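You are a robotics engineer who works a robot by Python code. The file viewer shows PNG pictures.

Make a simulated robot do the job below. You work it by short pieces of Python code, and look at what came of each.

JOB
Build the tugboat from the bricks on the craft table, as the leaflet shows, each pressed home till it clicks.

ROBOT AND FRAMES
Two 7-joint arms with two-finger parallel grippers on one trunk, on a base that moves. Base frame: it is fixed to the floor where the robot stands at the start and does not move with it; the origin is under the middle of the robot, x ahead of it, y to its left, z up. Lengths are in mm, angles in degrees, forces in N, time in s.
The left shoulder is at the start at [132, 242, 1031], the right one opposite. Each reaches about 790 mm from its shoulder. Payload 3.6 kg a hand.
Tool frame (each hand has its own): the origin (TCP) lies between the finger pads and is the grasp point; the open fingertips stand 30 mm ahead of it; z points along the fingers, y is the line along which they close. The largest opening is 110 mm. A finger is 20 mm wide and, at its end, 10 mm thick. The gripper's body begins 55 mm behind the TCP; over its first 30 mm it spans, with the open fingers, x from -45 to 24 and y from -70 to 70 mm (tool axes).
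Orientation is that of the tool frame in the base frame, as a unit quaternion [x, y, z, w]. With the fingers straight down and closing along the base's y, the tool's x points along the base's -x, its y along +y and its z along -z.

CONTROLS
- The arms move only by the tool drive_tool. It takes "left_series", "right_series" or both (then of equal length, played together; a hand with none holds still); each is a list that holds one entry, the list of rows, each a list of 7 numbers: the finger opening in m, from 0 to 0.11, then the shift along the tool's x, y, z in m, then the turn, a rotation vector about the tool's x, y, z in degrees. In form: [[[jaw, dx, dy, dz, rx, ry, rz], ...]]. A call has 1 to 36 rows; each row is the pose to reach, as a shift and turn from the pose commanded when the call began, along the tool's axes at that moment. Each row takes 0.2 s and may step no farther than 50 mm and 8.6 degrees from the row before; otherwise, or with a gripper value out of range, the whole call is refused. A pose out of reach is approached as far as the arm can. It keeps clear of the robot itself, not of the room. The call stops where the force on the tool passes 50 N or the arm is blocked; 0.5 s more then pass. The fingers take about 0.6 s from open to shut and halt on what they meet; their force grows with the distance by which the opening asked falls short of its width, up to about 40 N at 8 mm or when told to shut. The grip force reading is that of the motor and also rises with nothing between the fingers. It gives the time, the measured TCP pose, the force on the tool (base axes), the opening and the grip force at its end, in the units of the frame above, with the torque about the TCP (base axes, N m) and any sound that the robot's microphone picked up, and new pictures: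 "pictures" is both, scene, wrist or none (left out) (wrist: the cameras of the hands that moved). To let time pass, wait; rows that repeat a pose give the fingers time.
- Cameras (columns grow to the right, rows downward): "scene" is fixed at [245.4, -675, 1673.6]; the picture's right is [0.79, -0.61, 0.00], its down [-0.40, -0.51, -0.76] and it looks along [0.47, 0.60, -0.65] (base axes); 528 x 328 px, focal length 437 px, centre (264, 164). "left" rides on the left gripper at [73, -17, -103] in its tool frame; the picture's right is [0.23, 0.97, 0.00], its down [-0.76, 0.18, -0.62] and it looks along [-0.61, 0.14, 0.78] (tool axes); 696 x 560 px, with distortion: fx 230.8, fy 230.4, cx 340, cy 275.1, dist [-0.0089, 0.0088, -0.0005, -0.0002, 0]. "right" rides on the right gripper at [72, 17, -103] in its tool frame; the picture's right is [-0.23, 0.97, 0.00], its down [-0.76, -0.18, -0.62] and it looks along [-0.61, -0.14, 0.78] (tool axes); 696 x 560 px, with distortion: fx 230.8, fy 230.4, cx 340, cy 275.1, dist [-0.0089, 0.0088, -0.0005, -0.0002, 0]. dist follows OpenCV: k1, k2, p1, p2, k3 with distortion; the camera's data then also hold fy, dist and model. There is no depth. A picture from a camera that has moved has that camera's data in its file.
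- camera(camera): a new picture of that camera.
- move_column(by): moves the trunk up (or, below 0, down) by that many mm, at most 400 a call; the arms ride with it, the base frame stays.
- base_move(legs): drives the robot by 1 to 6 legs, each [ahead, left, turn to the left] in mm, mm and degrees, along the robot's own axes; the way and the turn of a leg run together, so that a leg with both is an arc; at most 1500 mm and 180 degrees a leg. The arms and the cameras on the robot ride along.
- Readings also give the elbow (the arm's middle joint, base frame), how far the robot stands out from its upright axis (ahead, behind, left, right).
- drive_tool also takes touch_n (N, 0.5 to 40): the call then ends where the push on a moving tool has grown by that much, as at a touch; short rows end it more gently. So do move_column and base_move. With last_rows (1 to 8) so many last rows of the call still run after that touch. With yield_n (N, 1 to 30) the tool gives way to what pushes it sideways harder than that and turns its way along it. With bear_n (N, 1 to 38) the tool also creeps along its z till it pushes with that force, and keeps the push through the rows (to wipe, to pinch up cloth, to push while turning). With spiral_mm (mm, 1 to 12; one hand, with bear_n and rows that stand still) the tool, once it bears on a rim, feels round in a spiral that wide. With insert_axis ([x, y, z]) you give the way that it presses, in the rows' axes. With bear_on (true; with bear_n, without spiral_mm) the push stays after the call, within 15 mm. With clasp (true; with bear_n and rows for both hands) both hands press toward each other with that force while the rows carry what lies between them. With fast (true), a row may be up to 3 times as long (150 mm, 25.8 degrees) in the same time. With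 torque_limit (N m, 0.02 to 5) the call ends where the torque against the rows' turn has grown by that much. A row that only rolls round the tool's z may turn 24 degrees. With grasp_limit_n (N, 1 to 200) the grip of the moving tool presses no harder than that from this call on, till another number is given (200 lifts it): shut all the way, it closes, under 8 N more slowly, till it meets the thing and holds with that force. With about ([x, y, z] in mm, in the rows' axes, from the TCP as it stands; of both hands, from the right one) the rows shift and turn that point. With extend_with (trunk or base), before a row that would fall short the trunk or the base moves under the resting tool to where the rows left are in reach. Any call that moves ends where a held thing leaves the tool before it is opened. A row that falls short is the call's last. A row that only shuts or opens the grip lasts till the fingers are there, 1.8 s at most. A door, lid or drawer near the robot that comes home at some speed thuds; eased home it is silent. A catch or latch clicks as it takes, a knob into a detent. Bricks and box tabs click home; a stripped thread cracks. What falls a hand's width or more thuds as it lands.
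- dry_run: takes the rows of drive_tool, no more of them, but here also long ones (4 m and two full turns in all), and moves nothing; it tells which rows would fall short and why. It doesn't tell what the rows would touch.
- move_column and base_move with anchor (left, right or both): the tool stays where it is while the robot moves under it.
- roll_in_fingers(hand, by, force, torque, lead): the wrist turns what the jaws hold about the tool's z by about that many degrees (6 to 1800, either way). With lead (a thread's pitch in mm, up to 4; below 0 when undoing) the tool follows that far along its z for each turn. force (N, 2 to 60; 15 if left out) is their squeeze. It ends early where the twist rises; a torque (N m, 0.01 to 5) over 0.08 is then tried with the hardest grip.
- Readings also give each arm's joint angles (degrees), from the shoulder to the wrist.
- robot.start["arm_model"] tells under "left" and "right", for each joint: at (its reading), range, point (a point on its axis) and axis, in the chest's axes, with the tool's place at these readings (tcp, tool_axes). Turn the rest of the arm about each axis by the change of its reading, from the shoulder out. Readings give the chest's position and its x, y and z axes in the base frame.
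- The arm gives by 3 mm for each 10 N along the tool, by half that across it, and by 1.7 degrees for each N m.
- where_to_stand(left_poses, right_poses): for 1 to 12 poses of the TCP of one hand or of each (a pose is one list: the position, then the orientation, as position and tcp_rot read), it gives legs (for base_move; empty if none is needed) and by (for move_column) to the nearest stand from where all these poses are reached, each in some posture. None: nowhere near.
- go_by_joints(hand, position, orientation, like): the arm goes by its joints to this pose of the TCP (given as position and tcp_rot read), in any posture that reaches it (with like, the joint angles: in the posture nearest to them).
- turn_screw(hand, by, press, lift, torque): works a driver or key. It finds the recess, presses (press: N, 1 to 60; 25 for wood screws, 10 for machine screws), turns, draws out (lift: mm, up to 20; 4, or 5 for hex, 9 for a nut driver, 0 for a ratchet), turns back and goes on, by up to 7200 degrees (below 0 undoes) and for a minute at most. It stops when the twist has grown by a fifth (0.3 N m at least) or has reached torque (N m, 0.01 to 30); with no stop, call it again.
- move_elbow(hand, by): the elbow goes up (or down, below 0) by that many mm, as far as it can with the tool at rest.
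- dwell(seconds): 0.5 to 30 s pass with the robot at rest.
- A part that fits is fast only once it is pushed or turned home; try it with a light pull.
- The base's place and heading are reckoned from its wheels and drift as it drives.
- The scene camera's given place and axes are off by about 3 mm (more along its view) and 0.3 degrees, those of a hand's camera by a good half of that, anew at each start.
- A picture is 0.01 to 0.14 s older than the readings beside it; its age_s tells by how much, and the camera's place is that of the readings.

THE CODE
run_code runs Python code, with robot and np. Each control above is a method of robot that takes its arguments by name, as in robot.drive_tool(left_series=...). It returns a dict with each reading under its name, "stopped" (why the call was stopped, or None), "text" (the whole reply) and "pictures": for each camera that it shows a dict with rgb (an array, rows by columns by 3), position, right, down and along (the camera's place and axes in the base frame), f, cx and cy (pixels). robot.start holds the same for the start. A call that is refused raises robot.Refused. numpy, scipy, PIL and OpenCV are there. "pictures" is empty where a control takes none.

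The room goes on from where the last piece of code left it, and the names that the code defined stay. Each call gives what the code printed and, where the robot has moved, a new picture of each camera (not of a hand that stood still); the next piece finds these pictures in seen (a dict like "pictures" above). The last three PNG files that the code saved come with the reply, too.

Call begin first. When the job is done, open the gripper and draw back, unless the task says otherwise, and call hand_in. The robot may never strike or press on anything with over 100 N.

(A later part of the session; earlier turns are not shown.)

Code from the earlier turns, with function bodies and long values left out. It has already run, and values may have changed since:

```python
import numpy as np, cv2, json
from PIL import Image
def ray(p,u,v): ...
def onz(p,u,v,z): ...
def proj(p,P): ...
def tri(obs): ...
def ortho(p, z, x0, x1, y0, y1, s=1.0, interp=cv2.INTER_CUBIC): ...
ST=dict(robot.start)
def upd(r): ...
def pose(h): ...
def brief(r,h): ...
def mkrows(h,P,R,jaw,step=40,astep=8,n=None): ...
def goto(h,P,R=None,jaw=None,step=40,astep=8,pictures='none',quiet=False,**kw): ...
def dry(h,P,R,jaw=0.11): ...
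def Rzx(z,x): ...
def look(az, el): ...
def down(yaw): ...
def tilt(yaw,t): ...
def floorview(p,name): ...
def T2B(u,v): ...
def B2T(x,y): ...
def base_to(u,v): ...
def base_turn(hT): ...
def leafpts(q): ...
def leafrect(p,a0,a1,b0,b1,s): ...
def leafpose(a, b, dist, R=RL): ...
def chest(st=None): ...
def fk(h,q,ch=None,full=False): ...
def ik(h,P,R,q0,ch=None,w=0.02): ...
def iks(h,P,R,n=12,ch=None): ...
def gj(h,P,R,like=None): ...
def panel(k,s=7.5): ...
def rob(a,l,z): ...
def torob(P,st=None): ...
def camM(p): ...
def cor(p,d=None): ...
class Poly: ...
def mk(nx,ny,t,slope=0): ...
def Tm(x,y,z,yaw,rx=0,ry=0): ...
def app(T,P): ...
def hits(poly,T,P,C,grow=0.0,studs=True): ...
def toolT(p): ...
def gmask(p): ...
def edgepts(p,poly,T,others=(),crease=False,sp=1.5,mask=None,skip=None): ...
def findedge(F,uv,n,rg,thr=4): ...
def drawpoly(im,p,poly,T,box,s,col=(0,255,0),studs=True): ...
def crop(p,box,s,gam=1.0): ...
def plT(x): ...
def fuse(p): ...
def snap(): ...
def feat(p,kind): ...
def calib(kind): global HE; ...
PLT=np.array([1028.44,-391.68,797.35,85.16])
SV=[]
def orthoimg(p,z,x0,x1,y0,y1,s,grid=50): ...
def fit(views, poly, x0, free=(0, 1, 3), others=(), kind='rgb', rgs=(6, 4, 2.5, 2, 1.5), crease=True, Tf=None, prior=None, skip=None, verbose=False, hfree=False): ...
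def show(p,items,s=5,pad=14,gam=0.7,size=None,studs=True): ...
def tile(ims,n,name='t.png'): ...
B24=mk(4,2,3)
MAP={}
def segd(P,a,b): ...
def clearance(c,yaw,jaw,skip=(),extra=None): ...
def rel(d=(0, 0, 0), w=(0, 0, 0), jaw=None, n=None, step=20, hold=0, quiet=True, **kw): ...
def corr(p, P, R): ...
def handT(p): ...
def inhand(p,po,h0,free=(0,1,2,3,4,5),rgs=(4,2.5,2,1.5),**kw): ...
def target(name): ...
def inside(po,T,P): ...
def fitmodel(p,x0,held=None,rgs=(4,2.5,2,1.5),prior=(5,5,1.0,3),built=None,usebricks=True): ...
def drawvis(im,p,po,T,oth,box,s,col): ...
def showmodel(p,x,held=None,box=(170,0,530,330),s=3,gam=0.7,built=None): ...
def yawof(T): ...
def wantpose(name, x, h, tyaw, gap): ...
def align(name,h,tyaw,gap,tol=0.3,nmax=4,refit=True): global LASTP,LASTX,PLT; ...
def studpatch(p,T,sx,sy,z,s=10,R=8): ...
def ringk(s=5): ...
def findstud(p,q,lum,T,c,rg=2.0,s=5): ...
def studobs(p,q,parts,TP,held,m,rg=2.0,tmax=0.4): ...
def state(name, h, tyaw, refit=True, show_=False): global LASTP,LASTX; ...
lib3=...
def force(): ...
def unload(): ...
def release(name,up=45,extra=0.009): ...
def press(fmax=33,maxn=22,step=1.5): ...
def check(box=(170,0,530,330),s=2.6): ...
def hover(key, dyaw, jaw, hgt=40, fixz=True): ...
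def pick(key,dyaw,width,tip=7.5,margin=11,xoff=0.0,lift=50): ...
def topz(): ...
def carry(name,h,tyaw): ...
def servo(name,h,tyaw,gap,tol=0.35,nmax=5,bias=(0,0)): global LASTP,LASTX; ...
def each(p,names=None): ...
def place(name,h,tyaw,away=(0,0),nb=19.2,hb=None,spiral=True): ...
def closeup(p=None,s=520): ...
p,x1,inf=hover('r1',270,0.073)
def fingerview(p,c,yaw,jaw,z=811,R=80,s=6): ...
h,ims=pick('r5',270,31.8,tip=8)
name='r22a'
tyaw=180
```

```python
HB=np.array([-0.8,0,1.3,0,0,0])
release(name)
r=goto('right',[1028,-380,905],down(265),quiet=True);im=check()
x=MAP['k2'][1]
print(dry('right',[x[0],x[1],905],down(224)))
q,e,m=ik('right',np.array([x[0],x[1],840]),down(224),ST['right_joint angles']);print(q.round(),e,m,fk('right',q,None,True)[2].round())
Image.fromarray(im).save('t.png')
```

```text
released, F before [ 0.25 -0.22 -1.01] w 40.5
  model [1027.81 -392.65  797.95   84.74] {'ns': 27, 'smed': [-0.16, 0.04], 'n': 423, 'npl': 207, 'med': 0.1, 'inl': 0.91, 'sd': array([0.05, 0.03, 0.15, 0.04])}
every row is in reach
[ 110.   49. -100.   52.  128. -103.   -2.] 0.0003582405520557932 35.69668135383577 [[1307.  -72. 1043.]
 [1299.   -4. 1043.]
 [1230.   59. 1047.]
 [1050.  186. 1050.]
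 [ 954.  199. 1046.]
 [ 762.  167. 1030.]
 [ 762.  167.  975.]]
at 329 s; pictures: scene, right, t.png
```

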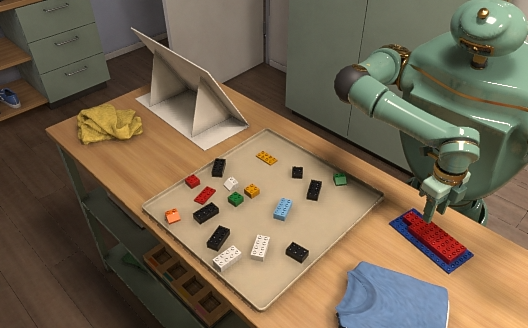

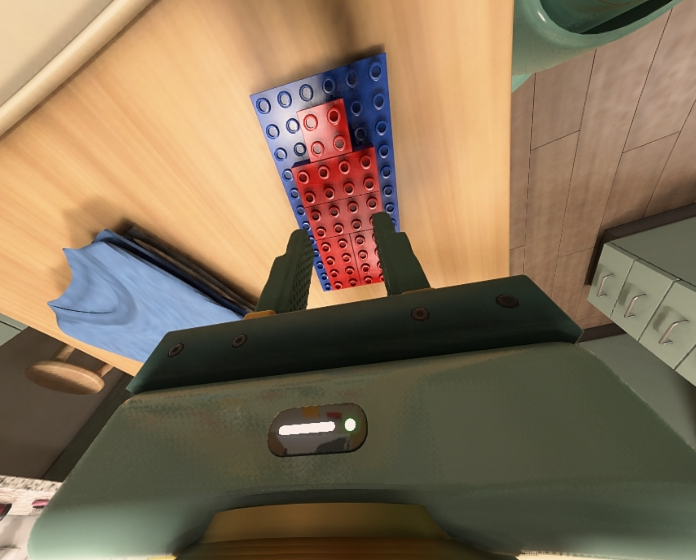

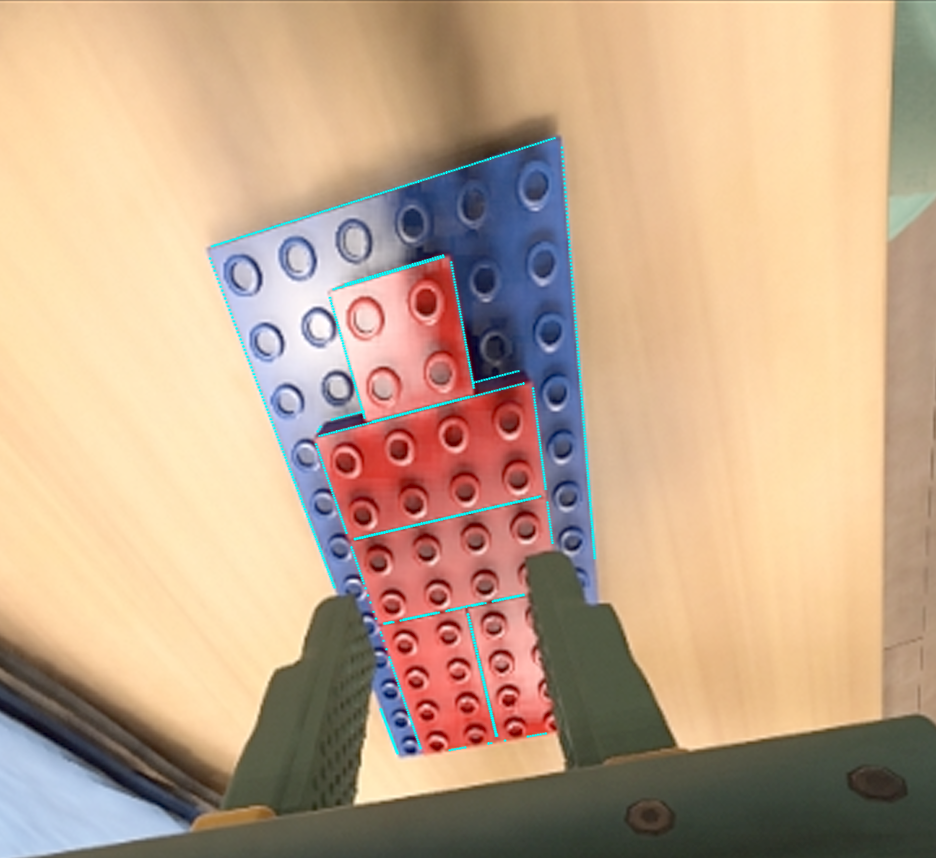

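```python
print('leaflet corner',onz(cor(SV[1]),107,193,800).round(),'stand rear corner',onz(cor(SV[1]),190,314,798).round())
r=goto('right',[900,-100,900],down(240),quiet=True)
r=goto('right',[765,110,880],down(224),jaw=0.043);print(r['right_joint angles'],r['right_elbow'])
Image.fromarray(crop(robot.camera(camera='scene')['pictures']['scene'],(120,0,420,220),4.5)).save('t.png')
```

```text
leaflet corner [974. 285. 800.] stand rear corner [775. 299. 798.]
right t 333.2 pos [764.6, 110.1, 881.6] q [0.927, 0.375, -0.002, -0.002] F [-0.6, 0.0, 0.7] w 43.1 gf 0.1 stop None
[115.1, 47.9, -97.8, 61.5, 130.7, -109.9, 11.2] [1046.9, 184.0, 1067.7]
at 333 s; pictures: scene, right, t.png
```

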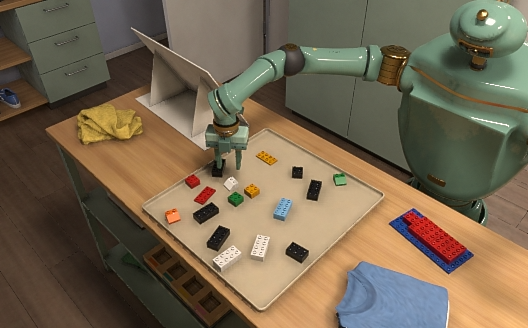

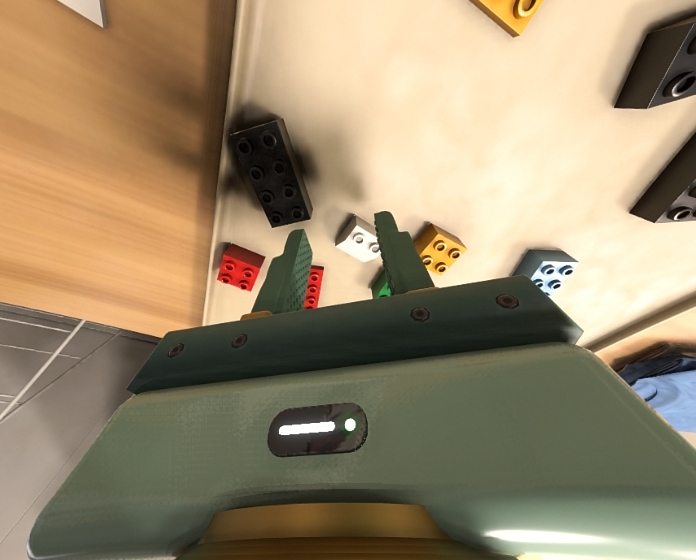

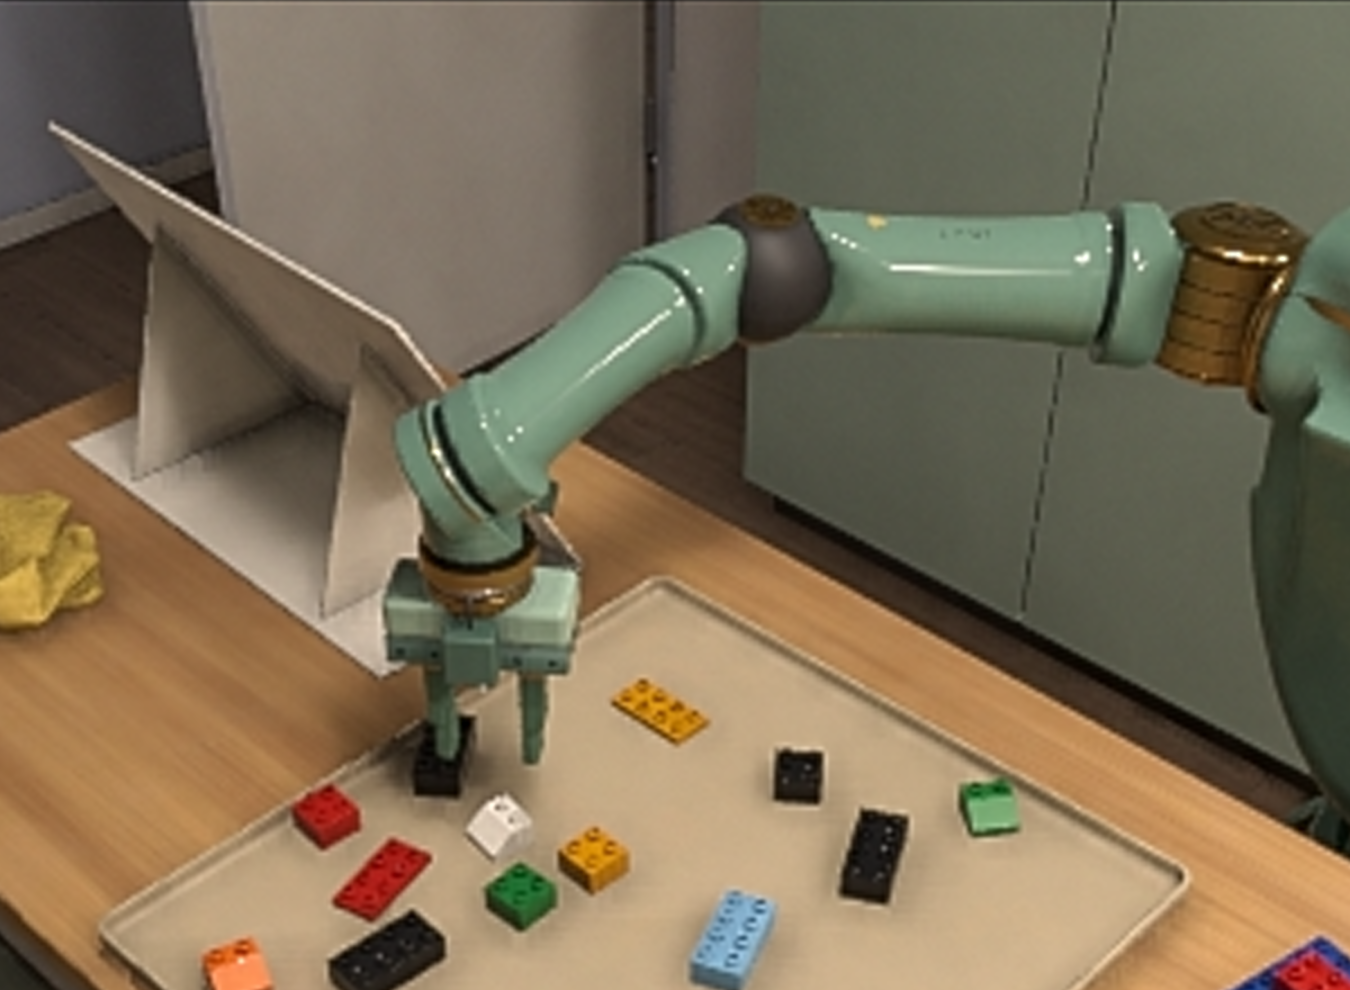

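```python
p0=snap()
p,x1,inf=hover('k2',180,0.041)
tile([fingerview(p,x1,x1[3]+180,41,R=70),fingerview(p0,x1,x1[3]+180,41,R=70)],2)
```

```text
k2 yaw 224.2 clear [(-12.6, 'rim'), (35.9, 'ws'), (49.2, 'r6')]
  found [762.4 162.3 801.8  44.7] {'n': 159, 'med': 0.11, 'inl': 0.98, 'sd': array([0.06, 0.06, 0.16])} [112.9, 49.3, -95.4, 52.3, 129.7, -111.1, 1.3]
at 336 s; pictures: scene, right, t.png
```

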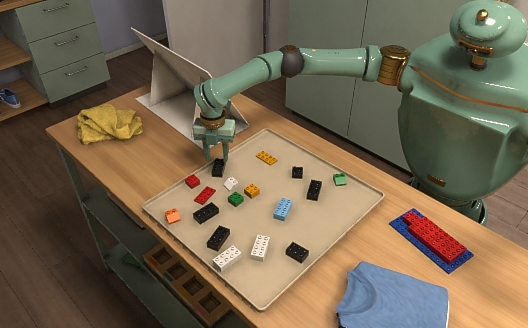

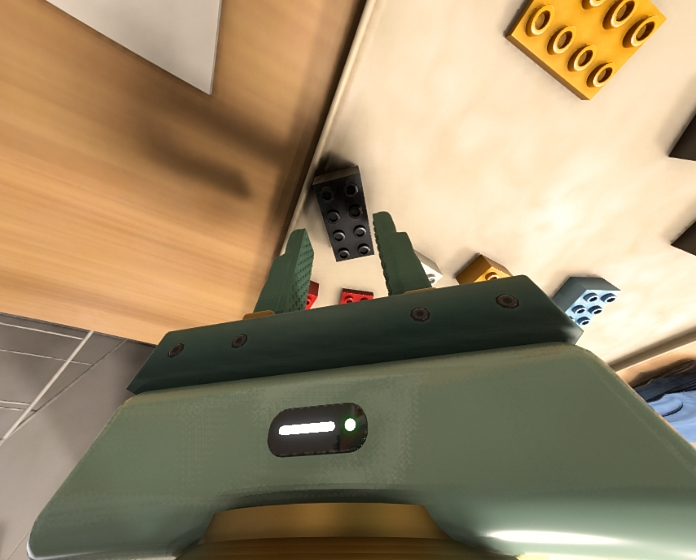

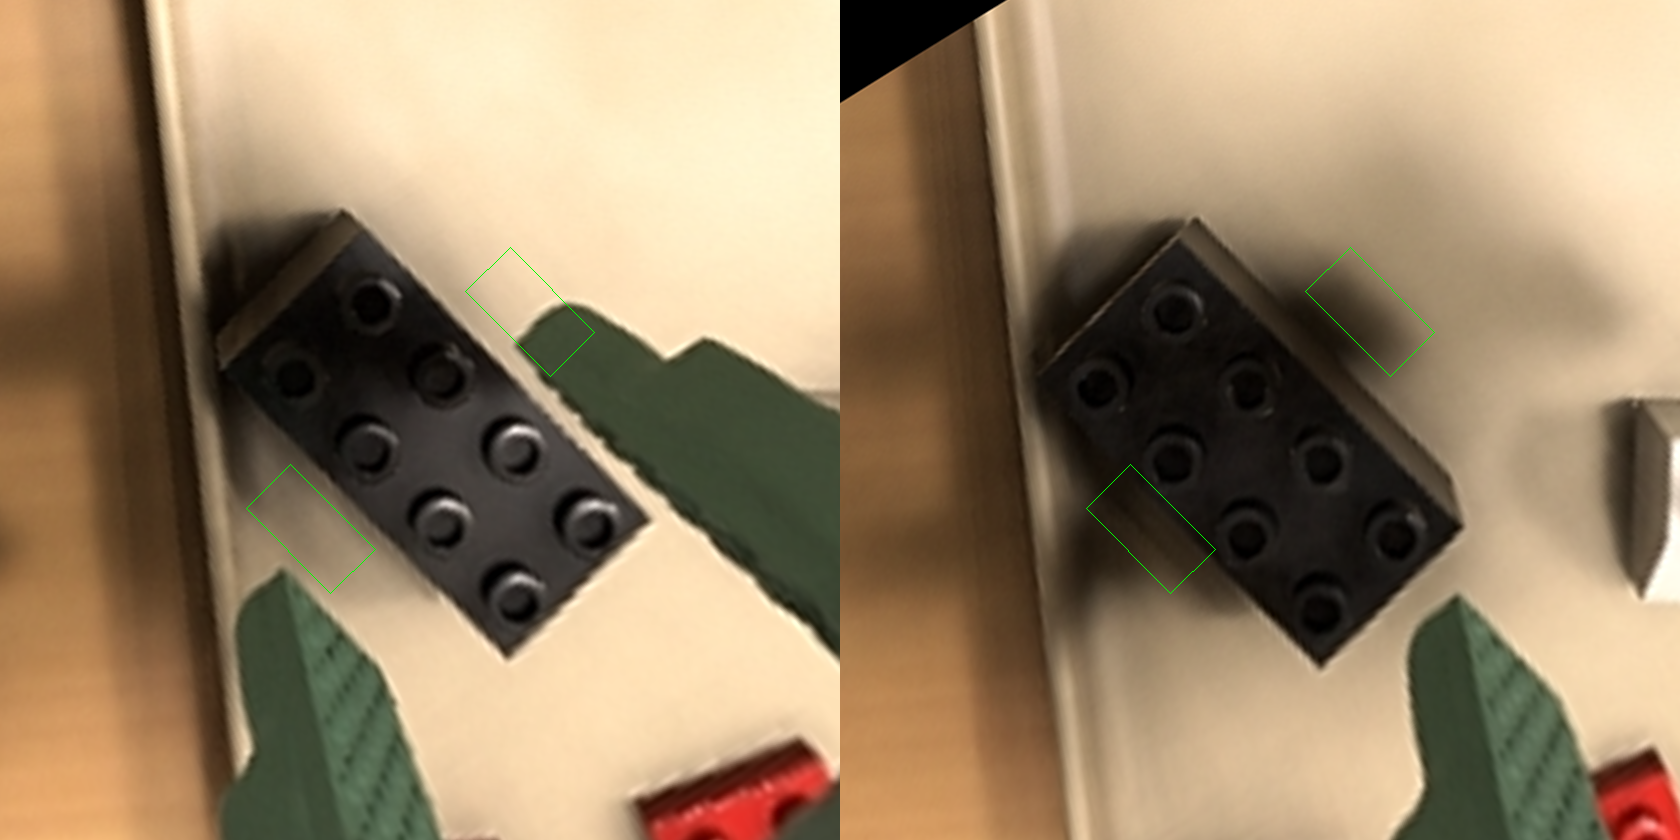

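```python
RIM=np.array([[1051,-219],[1006,214],[530,170],[590,-272]],float)
h,ims=pick('k2',180,31.8,tip=8,margin=9,xoff=-1.0)
r=goto('right',[800,60,900],quiet=True)
name='k24a';tyaw=180
ok,e=place(name,h,tyaw)
ims.append(closeup());tile(ims,3)
```

```text
k2 yaw 224.7 clear [(-1.2, 'rim'), (32.2, 'ws'), (49.5, 'r6')]
  found [758.5 159.3 801.8  44.5] {'n': 197, 'med': 0.19, 'inl': 0.93, 'sd': array([0.07, 0.07, 0.14])} [112.9, 49.8, -95.4, 54.5, 129.1, -110.6, 2.3]
  fine [758.4 158.9 802.1  44.6] 0.93 [ 0.3  0.5 -4.3] [0.1 0.  0.2]
  grip 30.5 39.8 [-0.4, -0.1, 0.2]
  in hand [  -1.02   -0.36  -40.81 -180.33    0.      0.68] {'n': 98, 'med': 0.06, 'inl': 0.88, 'sd': array([0.14, 0.1 , 0.43, 0.18, 0.54])}
  over seat [120.2, -11.3, -95.6, 84.3, 134.6, -100.6, 47.0]
  plate [1028.3 -392.1  797.2   84.7] 538 21 0.91 [0.04 0.04 0.11] err [ -0.46   1.57 -10.16] w [-0.25  0.08  0.16]
  plate [1028.2 -392.6  797.8   84.7] 555 20 0.91 [0.04 0.03 0.09] err [-0.41  0.31 -0.17] w [ 0.13 -0.21 -0.3 ]
  plate [1028.3 -392.6  797.9   84.7] 557 20 0.9 [0.04 0.03 0.09] err [-0.46  0.34 -8.88] w [ 0.13 -0.21 -0.29]
  plate [1027.7 -392.7  797.3   84.7] 525 18 0.91 [0.04 0.03 0.09] err [-0.09  0.33  0.58] w [0.39 0.2  0.22]
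  plate [1028.  -391.5  797.6   84.8] 529 19 0.9 [0.04 0.03 0.09] err [ 0.43  0.12 -0.23] w [-0.37  0.11  0.22]
  plate [1028.5 -392.   798.2   84.8] 524 19 0.88 [0.04 0.03 0.09] err [-0.23  0.17 -0.27] w [-0.02 -0.01 -0.27]
  press 867.3:1 867.2:4 867.1:6 867.1:11 867.0:14 866.9:19 866.8:21 867.8:25 F [-2.27, -1.63, 25.05] T [0.4, -0.06, 0.02] no click
  off seat [-1.89 -0.02  4.45] yaw 0.09 tilt [ 0.9 -0.2] | hand [  -0.92   -0.16  -39.03 -180.35   -0.02    1.16] (128, 0.7) | plate [1028.2 -390.8  798.    84.7] 0.89 18 | F [-2.22, -2.1, 24.89]
right t 374.0 pos [1041.6, -413.8, 862.6] q [0.741, 0.672, 0.003, -0.003] F [-1.8, 0.2, 0.7] w 30.4 gf 39.6 stop stopped in row 6 (right hand): it sank and bears again, or is held from two sides; the commanded pose is now the measured one
   SOUND [('heard', 'click')]
  spiral [-0.2, -2.0, -4.1] [-0.17, 0.01, 8.51] click
  off seat [-5.57 -0.07 -0.14] yaw -0.16 tilt [ 0.6 -0.2] | hand [  -0.83   -0.23  -39.28 -180.36    0.03    1.14] (123, 0.72) | plate [1027.5 -389.   797.8   84.2] 0.92 18 | F [0.16, -0.23, 0.74]
at 374 s; pictures: scene, right, t.png
```

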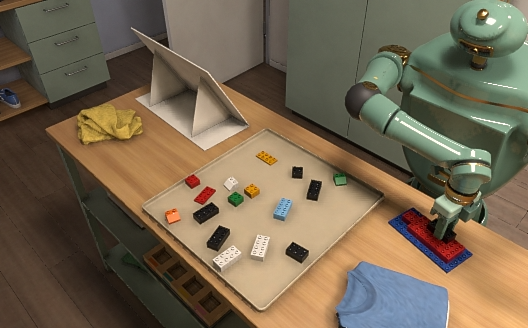

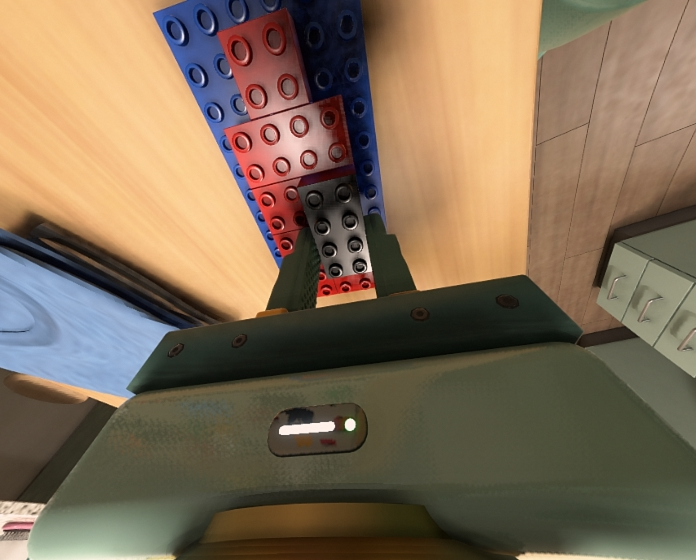

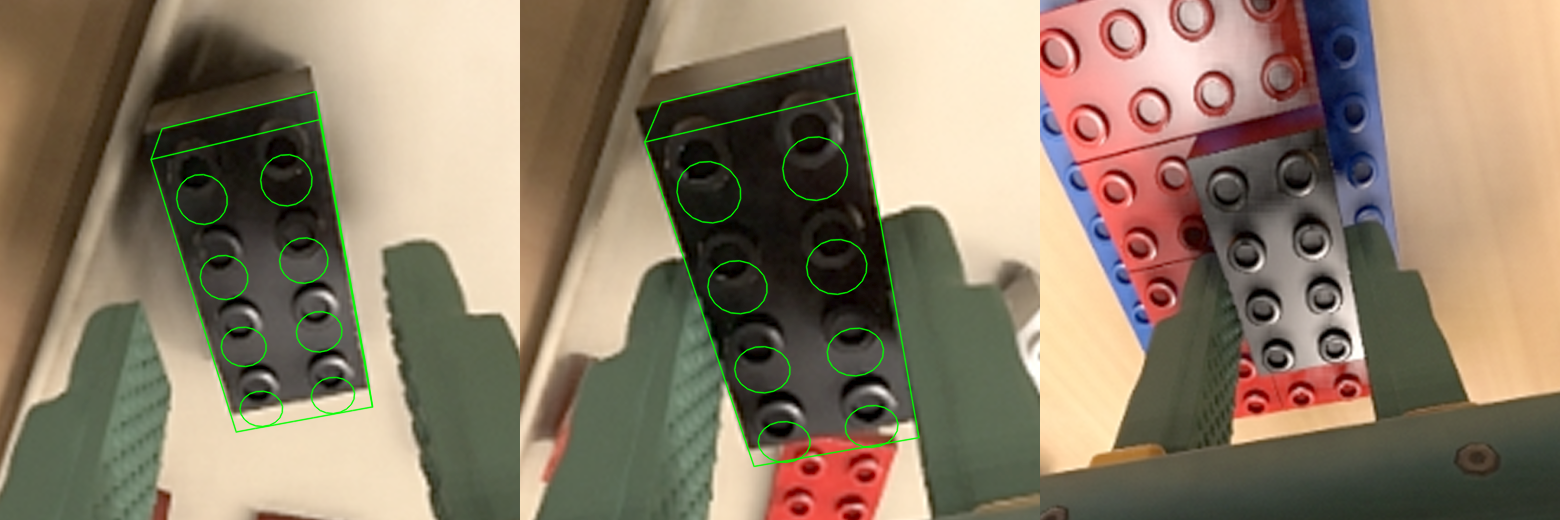

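```python
lib4=r'''
def grads(p):
    if 'G' not in p:
        im=p['rgb'].astype(np.float32);im=60*np.log(im+40)
        gx=cv2.Scharr(im,cv2.CV_32F,1,0)/32;gy=cv2.Scharr(im,cv2.CV_32F,0,1)/32
        p['G']=np.stack([(gx*gx).sum(2),(gx*gy).sum(2),(gy*gy).sum(2)],-1)
    return p['G']
def modelpts(p,po,T,others=()):
    e=edgepts(p,po,T,others,crease=True,mask=gmask(p),sp=1.5)
    if e is None: return None
    P,uv,n,sil,k=e;w=np.where(sil>0,1.0,0.7);q=cor(p);m=gmask(p)
    t=np.linspace(0,2*np.pi,12,endpoint=False);PS=[];TS=[]
    for sx,sy in po.studs:
        for rr in(2.9,4.7):
            PS.append(np.stack([sx+rr*np.cos(t),sy+rr*np.sin(t),0*t+po.h+4.6],1));TS.append(np.stack([-np.sin(t),np.cos(t),0*t],1))
    PS=np.concatenate(PS);TS=np.concatenate(TS);u=proj(q,app(T,PS));tg=proj(q,app(T,PS+0.05*TS))-u;tg/=np.linalg.norm(tg,axis=1)[:,None]
    ok=(u[:,1]>3)&(m[np.clip(u[:,1].astype(int),0,559),np.clip(u[:,0].astype(int),0,695)]==0)
    return np.r_[P,PS[ok]],np.r_[n,np.stack([-tg[ok,1],tg[ok,0]],1)],np.r_[w,np.full(ok.sum(),0.5)]
def score(p,q,P,n,w,Ts):
    W=np.einsum('kij,nj->kni',Ts[:,:3,:3],P)+Ts[:,None,:3,3];uv=proj(q,W).astype(np.float32)
    g=cv2.remap(grads(p),uv[...,0],uv[...,1],cv2.INTER_LINEAR)
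    a=g[...,0]*n[:,0]**2+2*g[...,1]*n[:,0]*n[:,1]+g[...,2]*n[:,1]**2;tot=g[...,0]+g[...,2]
    s=np.sqrt(np.maximum(2*a-tot,0));return (np.tanh(s/12)*w).sum(1)/w.sum()
def coarse(p,po,x0,others=(),Tf=None,rx=9,ry=9,ra=6,st=0.6):
    x0=np.array(list(x0[:4]),float);B=np.eye(4) if Tf is None else Tf(p);q=cor(p)
    for it in range(2):
        P,n,w=modelpts(p,po,B@Tm(*x0),others);best=(-1,None)
        X,Y=np.meshgrid(np.arange(-rx,rx+1e-6,st),np.arange(-ry,ry+1e-6,st))
        for a in np.arange(-ra,ra+1e-6,1.5 if it==0 else 0.5):
            Ts=np.repeat(Tm(x0[0],x0[1],x0[2],x0[3]+a)[None],X.size,0);Ts[:,0,3]+=X.ravel();Ts[:,1,3]+=Y.ravel()
            s=score(p,q,P,n,w,B@Ts);i=s.argmax()
            if s[i]>best[0]: best=(s[i],x0+[X.ravel()[i],Y.ravel()[i],0,a])
        x0=best[1];rx=min(rx,1.2);ry=min(ry,1.2);ra=min(ra,1.5);st=0.3
    return x0,round(float(best[0]),2)
def inhand(p,po,h0,free=(0,1,2,3,4,5),rgs=(2.5,2,1.5),search=True,**kw):
    h0=np.r_[h0,0,0][:6].astype(float);sc=None
    if search: h0[:4],sc=coarse(p,po,h0,Tf=handT,rx=7.2,ry=0.6,ra=0)
    pr=np.array([5,1,1.0,1,0.5,1.5])[list(free)]
    x,inf=fit([p],po,h0,free,Tf=handT,rgs=rgs,prior=pr,**kw);inf['score']=sc;return x,inf
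'''
exec(lib4)
src=lib3[lib3.index('def hover'):lib3.index('def topz')]
src=src.replace("x1,inf=fit([p],po,[x[0],x[1],ZF,x[3]],(0,1,3),rgs=(9,6,4,2.5,2,1.5),others=oth);","xc,sc=coarse(p,po,[x[0],x[1],ZF,x[3]],oth);x1,inf=fit([p],po,xc,(0,1,3),rgs=(2,1.5,1.5),others=oth);inf['score']=sc;")
src=src.replace("x2,inf=fit([p],po,x1,(0,1,2,3),rgs=(4,2.5,2,1.5),others=oth,","xc,sc=coarse(p,po,x1,oth,rx=3,ry=3,ra=1.5);x2,inf=fit([p],po,xc,(0,1,2,3),rgs=(2,1.5,1.5),others=oth,")
exec(src)
e,h1=state(name,h,tyaw)
print(force())
tile([show(LASTP,[(B24,handT(LASTP)@Tm(*h1[:6]))],size=600,pad=25)],1)
```

```text
off seat [ 0.15 -0.05 -0.23] yaw -0.43 tilt [ 0.9 -0.1] | hand [  -6.56   -0.23  -39.45 -180.63   -0.03    1.43] (113, 0.74) | plate [1027.5 -389.   797.8   84.2] 0.93 18 | F [0.2, -0.3, 0.84]
[ 0.07 -0.4   1.05]
at 376 s; pictures: scene, t.png
```

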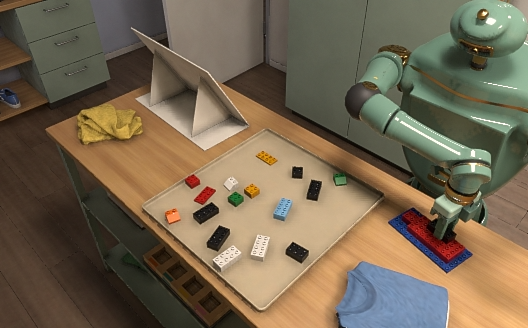

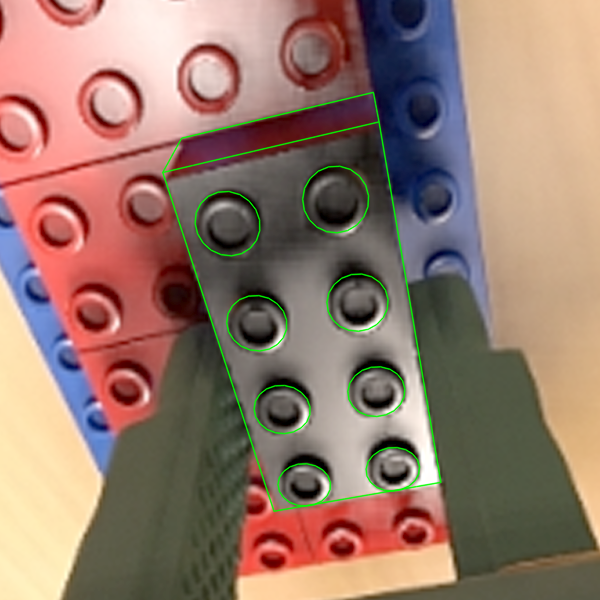

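```python
press(fmax=23)
release(name)
im=check()
r=goto('right',pose('right')[0]+[0,0,10],quiet=True)
h,ims=pick('k1',270,63.8,tip=8)
tile(ims+[cv2.resize(im,(520,520))],3)
```

```text
press 862.6:4 862.6:7 862.6:12 862.6:14 862.6:18 862.6:21 862.6:25 F [0.69, 2.03, 25.44] T [0.26, -0.06, 0.01] no click
  released, F before [-0.24 -0.22  1.1 ] w 41.1
  model [1028.1  -388.67  797.64   84.16] {'ns': 29, 'smed': [-0.54, 0.19], 'n': 788, 'npl': 251, 'med': 0.17, 'inl': 0.8, 'sd': array([0.03, 0.03, 0.1 , 0.03])}
k1 yaw 304.3 clear [(34.6, 'k22'), (38.6, 'gs'), (42.4, 'b24')]
  found [916.2 -87.2 801.8  34.6] {'n': 176, 'med': 0.2, 'inl': 0.76, 'sd': array([0.07, 0.07, 0.2 ]), 'score': 0.67} [105.6, 46.4, -83.4, 110.2, 130.0, -117.3, -14.7]
  fine [914.9 -88.2 802.2  34.6] 0.78 [-0.3  0.3 -2.9] [ 0.  -0.1 -0.1]
  grip 62.3 39.6 [-0.7, -0.6, -1.2]
  in hand [  1.12  -0.34 -40.42  89.74   0.     0.25] {'n': 172, 'med': 0.07, 'inl': 0.99, 'sd': array([0.12, 0.16, 0.26, 0.28, 0.57]), 'score': 0.91}
at 397 s; pictures: scene, right, t.png
```

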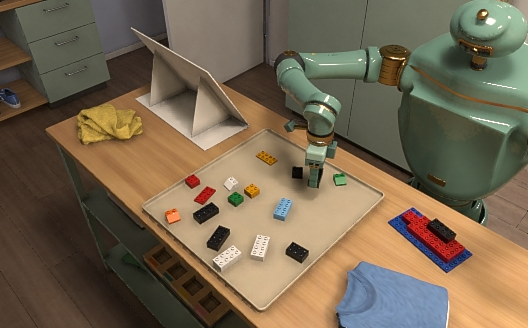

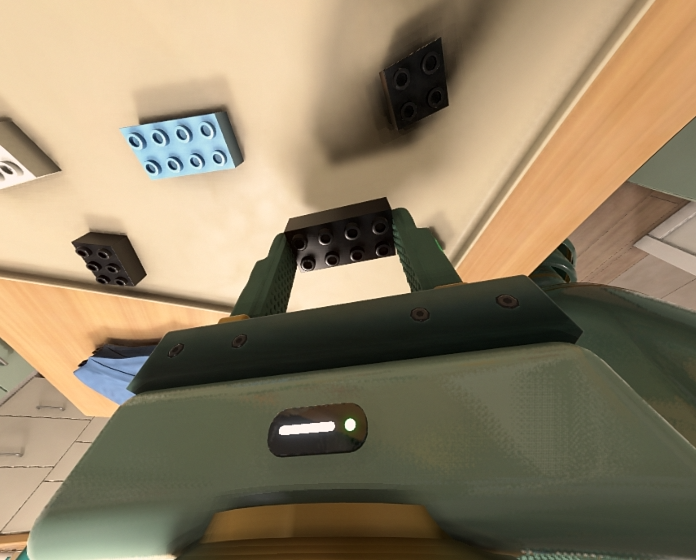

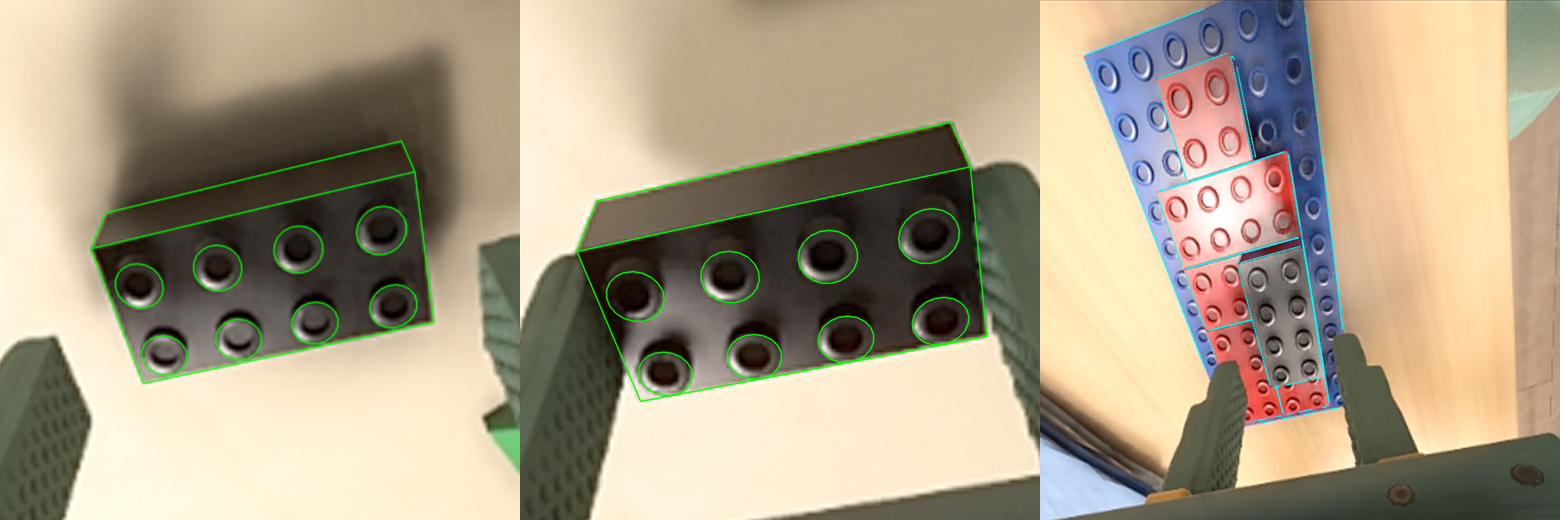

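```python
name='k24b';tyaw=270
ok,e=place(name,h,tyaw,away=(0,1))
tile([closeup(s=800)],1)
```

```text
over seat [108.3, -9.4, -80.1, 81.2, 132.7, -124.7, -33.6]
  plate [1027.9 -388.8  797.9   84.1] 450 14 0.98 [0.05 0.06 0.13] err [ -3.56  -0.69 -17.14] w [-0.42 -0.28 -0.1 ]
  plate [1028.1 -389.2  798.1   84.2] 478 6 0.85 [0.05 0.06 0.12] err [ 0.02  0.53 -0.13] w [ 0.25 -0.06 -0.11]
  plate [1028.1 -389.2  798.    84.1] 479 6 0.86 [0.05 0.06 0.12] err [  0.22   0.55 -21.42] w [ 0.24 -0.07 -0.11]
  plate [1028.5 -389.6  797.9   84.1] 450 6 0.74 [0.04 0.06 0.1 ] err [-0.01 -0.85  0.96] w [-0.11  0.26 -0.14]
  plate [1028.5 -389.6  797.9   84.1] 457 6 0.74 [0.04 0.06 0.1 ] err [ 1.55 -1.    0.26] w [-0.11  0.26 -0.14]
  plate [1027.5 -389.3  798.1   84.1] 512 6 0.73 [0.04 0.05 0.1 ] err [-0.12  0.27 -0.19] w [-0.11  0.33 -0.13]
   SOUND [('heard', 'click')]
  press 867.4:-0 866.0:0 865.6:3 865.5:6 865.1:8 864.9:13 864.8:16 864.6:18 863.8:16 F [0.85, 2.32, 16.24] T [0.09, -0.04, 0.03] CLICK
  off seat [-0.04 -0.84 -0.41] yaw -0.14 tilt [ 0.7 -0.6] | hand [  0.9   -0.25 -39.52  89.71   0.65   0.43] (170, 0.91) | plate [1027.6 -389.5  798.1   84.2] 0.76 6 | F [0.88, 2.44, 16.44]
at 412 s; pictures: scene, right, t.png
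```

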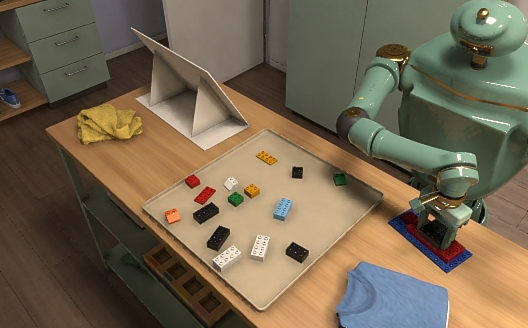

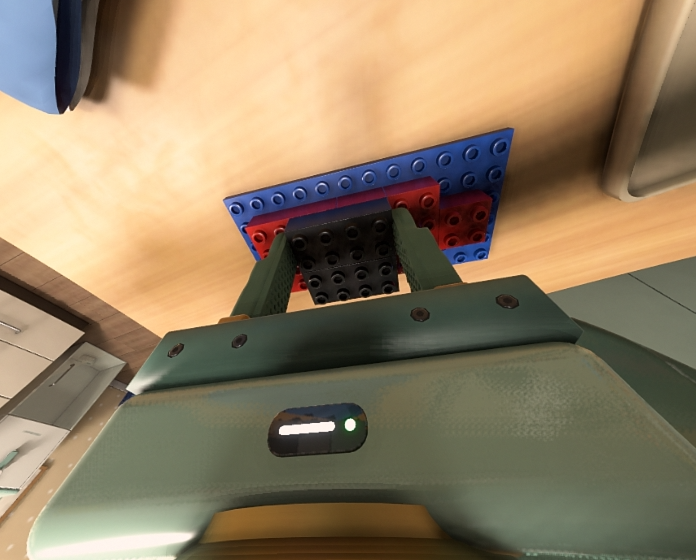

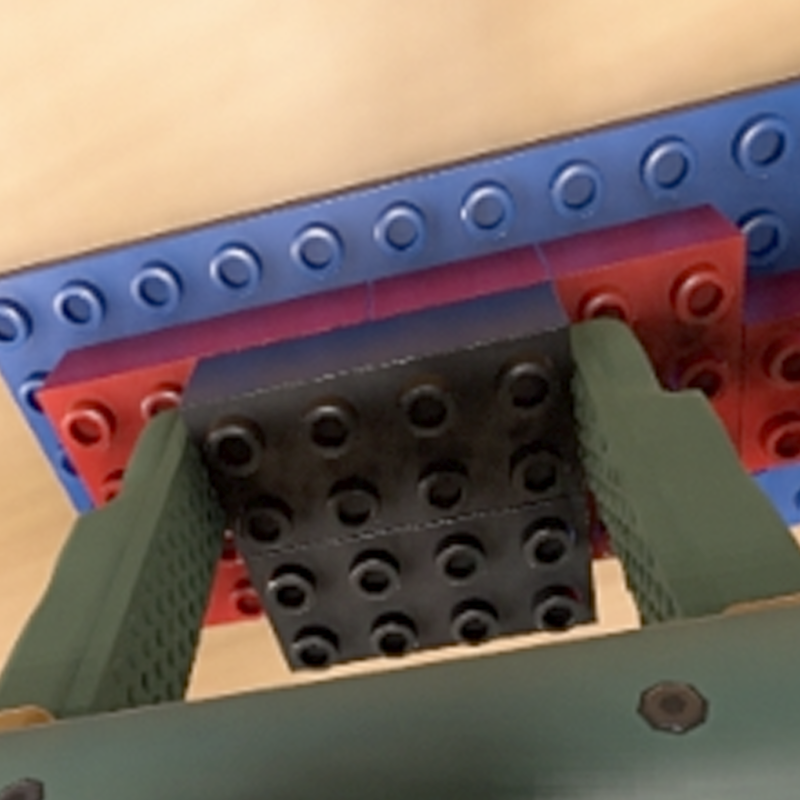

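```python
press(fmax=25)
e,h1=state(name,h,tyaw)
release(name)
r=goto('right',[1028,-400,905],down(355),quiet=True);p=snap()
each(p,['k24a','k24b','r24b','r24c','r24d'])
# reach of the far bricks from here
x=[fk('right',ST['right_joint angles'],None,True)[2][1]];print('shoulder',x)
for k,(po,x) in MAP.items(): print(k,x[[0,1,3]].round(),np.hypot(x[0]-1299,x[1]+4).round())
Image.fromarray(crop(p,(190,90,520,330),4,0.6)).save('t.png')
```

```text
press 863.8:20 863.8:22 863.8:27 F [0.31, 2.02, 26.89] T [0.22, -0.15, -0.02] no click
  off seat [-0.01 -0.84 -0.45] yaw -0.14 tilt [ 0.7 -0.6] | hand [  0.91  -0.22 -39.53  89.7    0.69   0.46] (170, 0.92) | plate [1027.5 -389.6  798.1   84.2] 0.77 6 | F [-0.15, 2.57, 27.47]
  released, F before [ 0.03 -0.2   0.6 ] w 72.4
   k24a dz -0.21 {'n': 124, 'med': 0.22, 'inl': 0.69, 'sd': array([0.16])}
   k24b dz 1.48 {'n': 227, 'med': 0.26, 'inl': 0.78, 'sd': array([0.19])}
   r24b dz 0.64 {'n': 148, 'med': 0.1, 'inl': 0.79, 'sd': array([0.18])}
   r24c dz 1.64 {'n': 51, 'med': 0.17, 'inl': 1.0, 'sd': array([0.35])}
   r24d dz 0.33 {'n': 100, 'med': 0.13, 'inl': 0.84, 'sd': array([0.24])}
shoulder [array([1300.18114686,   -5.39052574, 1040.71187049])]
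k22 [930.  -1.  45.] 369.0
yp [907. 115. -84.] 410.0
gs [1004. -102. -121.] 311.0
b24 [798. -86.  29.] 508.0
y22 [777.  24.   4.] 523.0
g22 [722.  27.   8.] 578.0
ws [748.  88.  -3.] 559.0
k23 [ 730. -217.  -76.] 608.0
rp [699.  71.  22.] 604.0
r6 [669. 165.   2.] 653.0
k3 [629.  36.   3.] 671.0
os [ 554.   83. -100.] 750.0
at 421 s; pictures: scene, right, t.png
```

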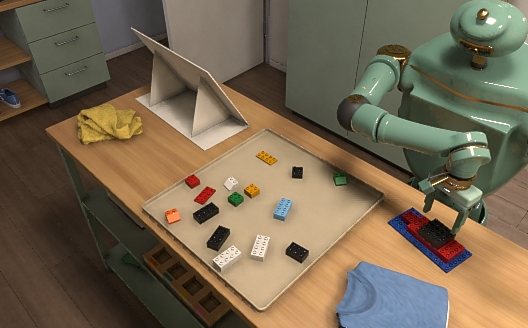

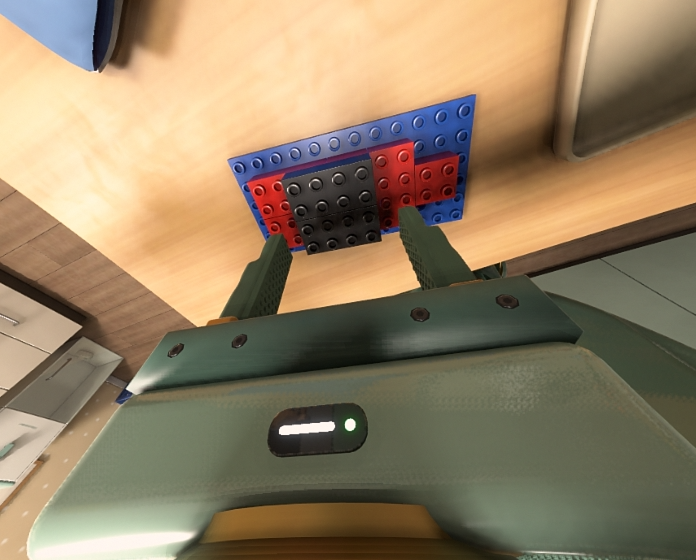

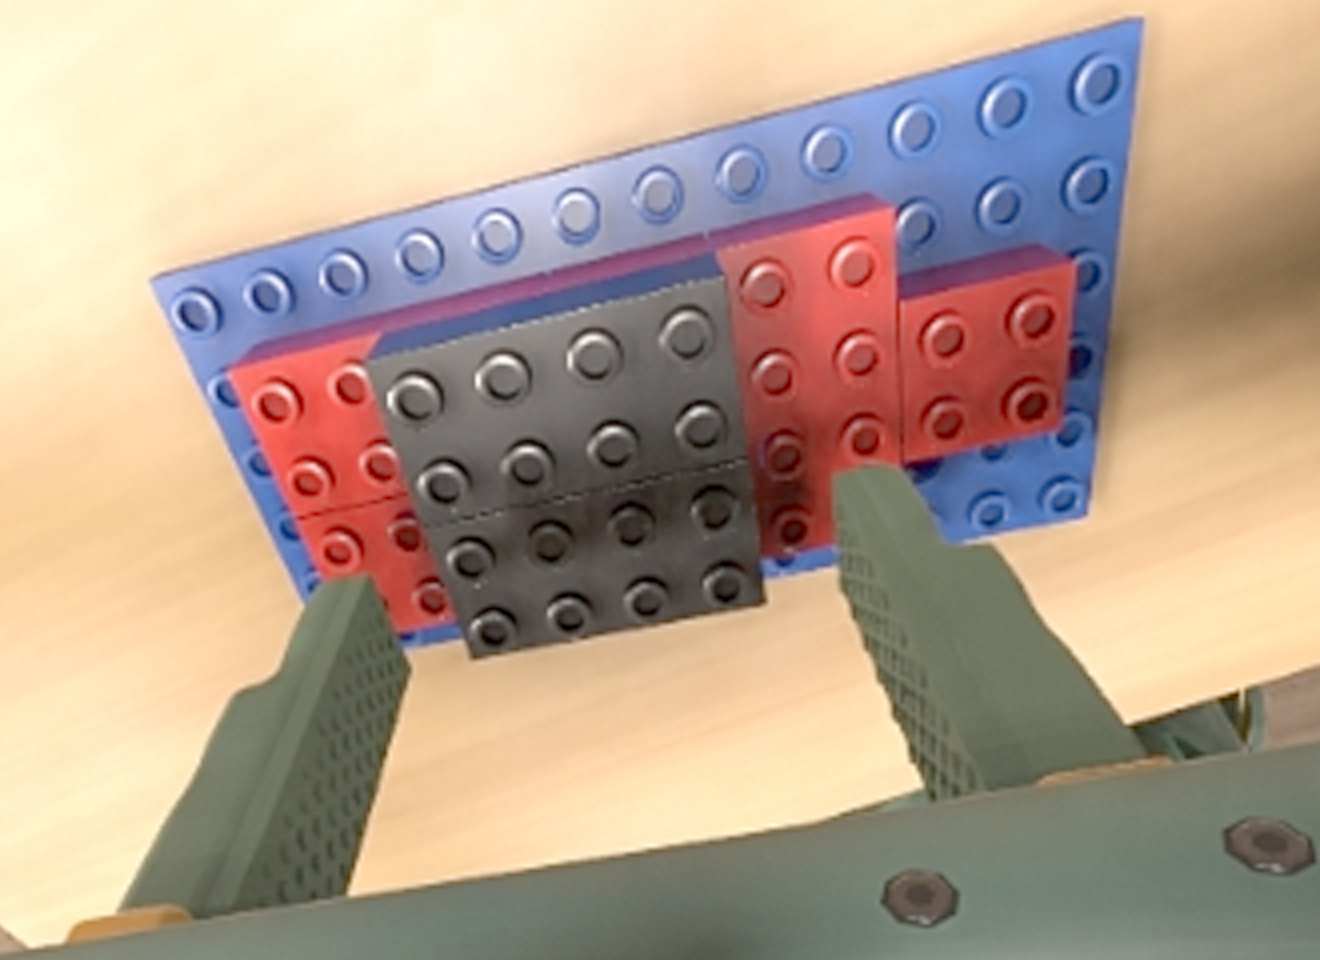

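```python
TP=Tm(*PLT)
r=goto('right',app(TP,np.array([85,0,0.]))*[1,1,0]+[0,0,890],down(265),jaw=0.11,quiet=True);p=snap()
x,inf=fitmodel(p,PLT);print(x,inf)
Image.fromarray(np.hstack([crop(p,(260,160,440,320),5,0.6),showmodel(p,x,box=(260,160,440,320),s=5,gam=0.6)])).save('t.png')
for P in (rob(330,450,980),rob(350,400,960)):
    for R in (down(187),tilt(187,30),tilt(187+45,30),down(187-45)):
        q,e,m=ik('left',P,R,ST['left_joint angles']);print(q.round(),round(e,1),round(m))
```

```text
[1026.65287842 -387.57192788  797.42133635   84.21500064] {'ns': 4, 'smed': [-0.08, 0.24], 'n': 292, 'npl': 144, 'med': 0.12, 'inl': 0.88, 'sd': array([0.09, 0.11, 0.2 , 0.09])}
[  99.  103.  -56.  128.  163. -141.   83.] 0.0 1
[ 119.  122.  -70.  142.  131. -102.   53.] 0.0 2
[ 65. 128. -34. 144. 120. -88. 103.] 16.2 0
[ 101.  103.  -57.  128.  163. -142.   39.] 0.0 1
[ 119.   94.  -76.  133.  160. -139.   95.] 0.0 4
[ 88. 120. -53. 144. 123. -81.  52.] 17.8 0
[ 40. 127. -13. 144. 121. -84. 115.] 32.0 0
[ 121.   94.  -78.  133.  160. -140.   50.] 0.0 4
at 425 s; pictures: scene, right, t.png
```

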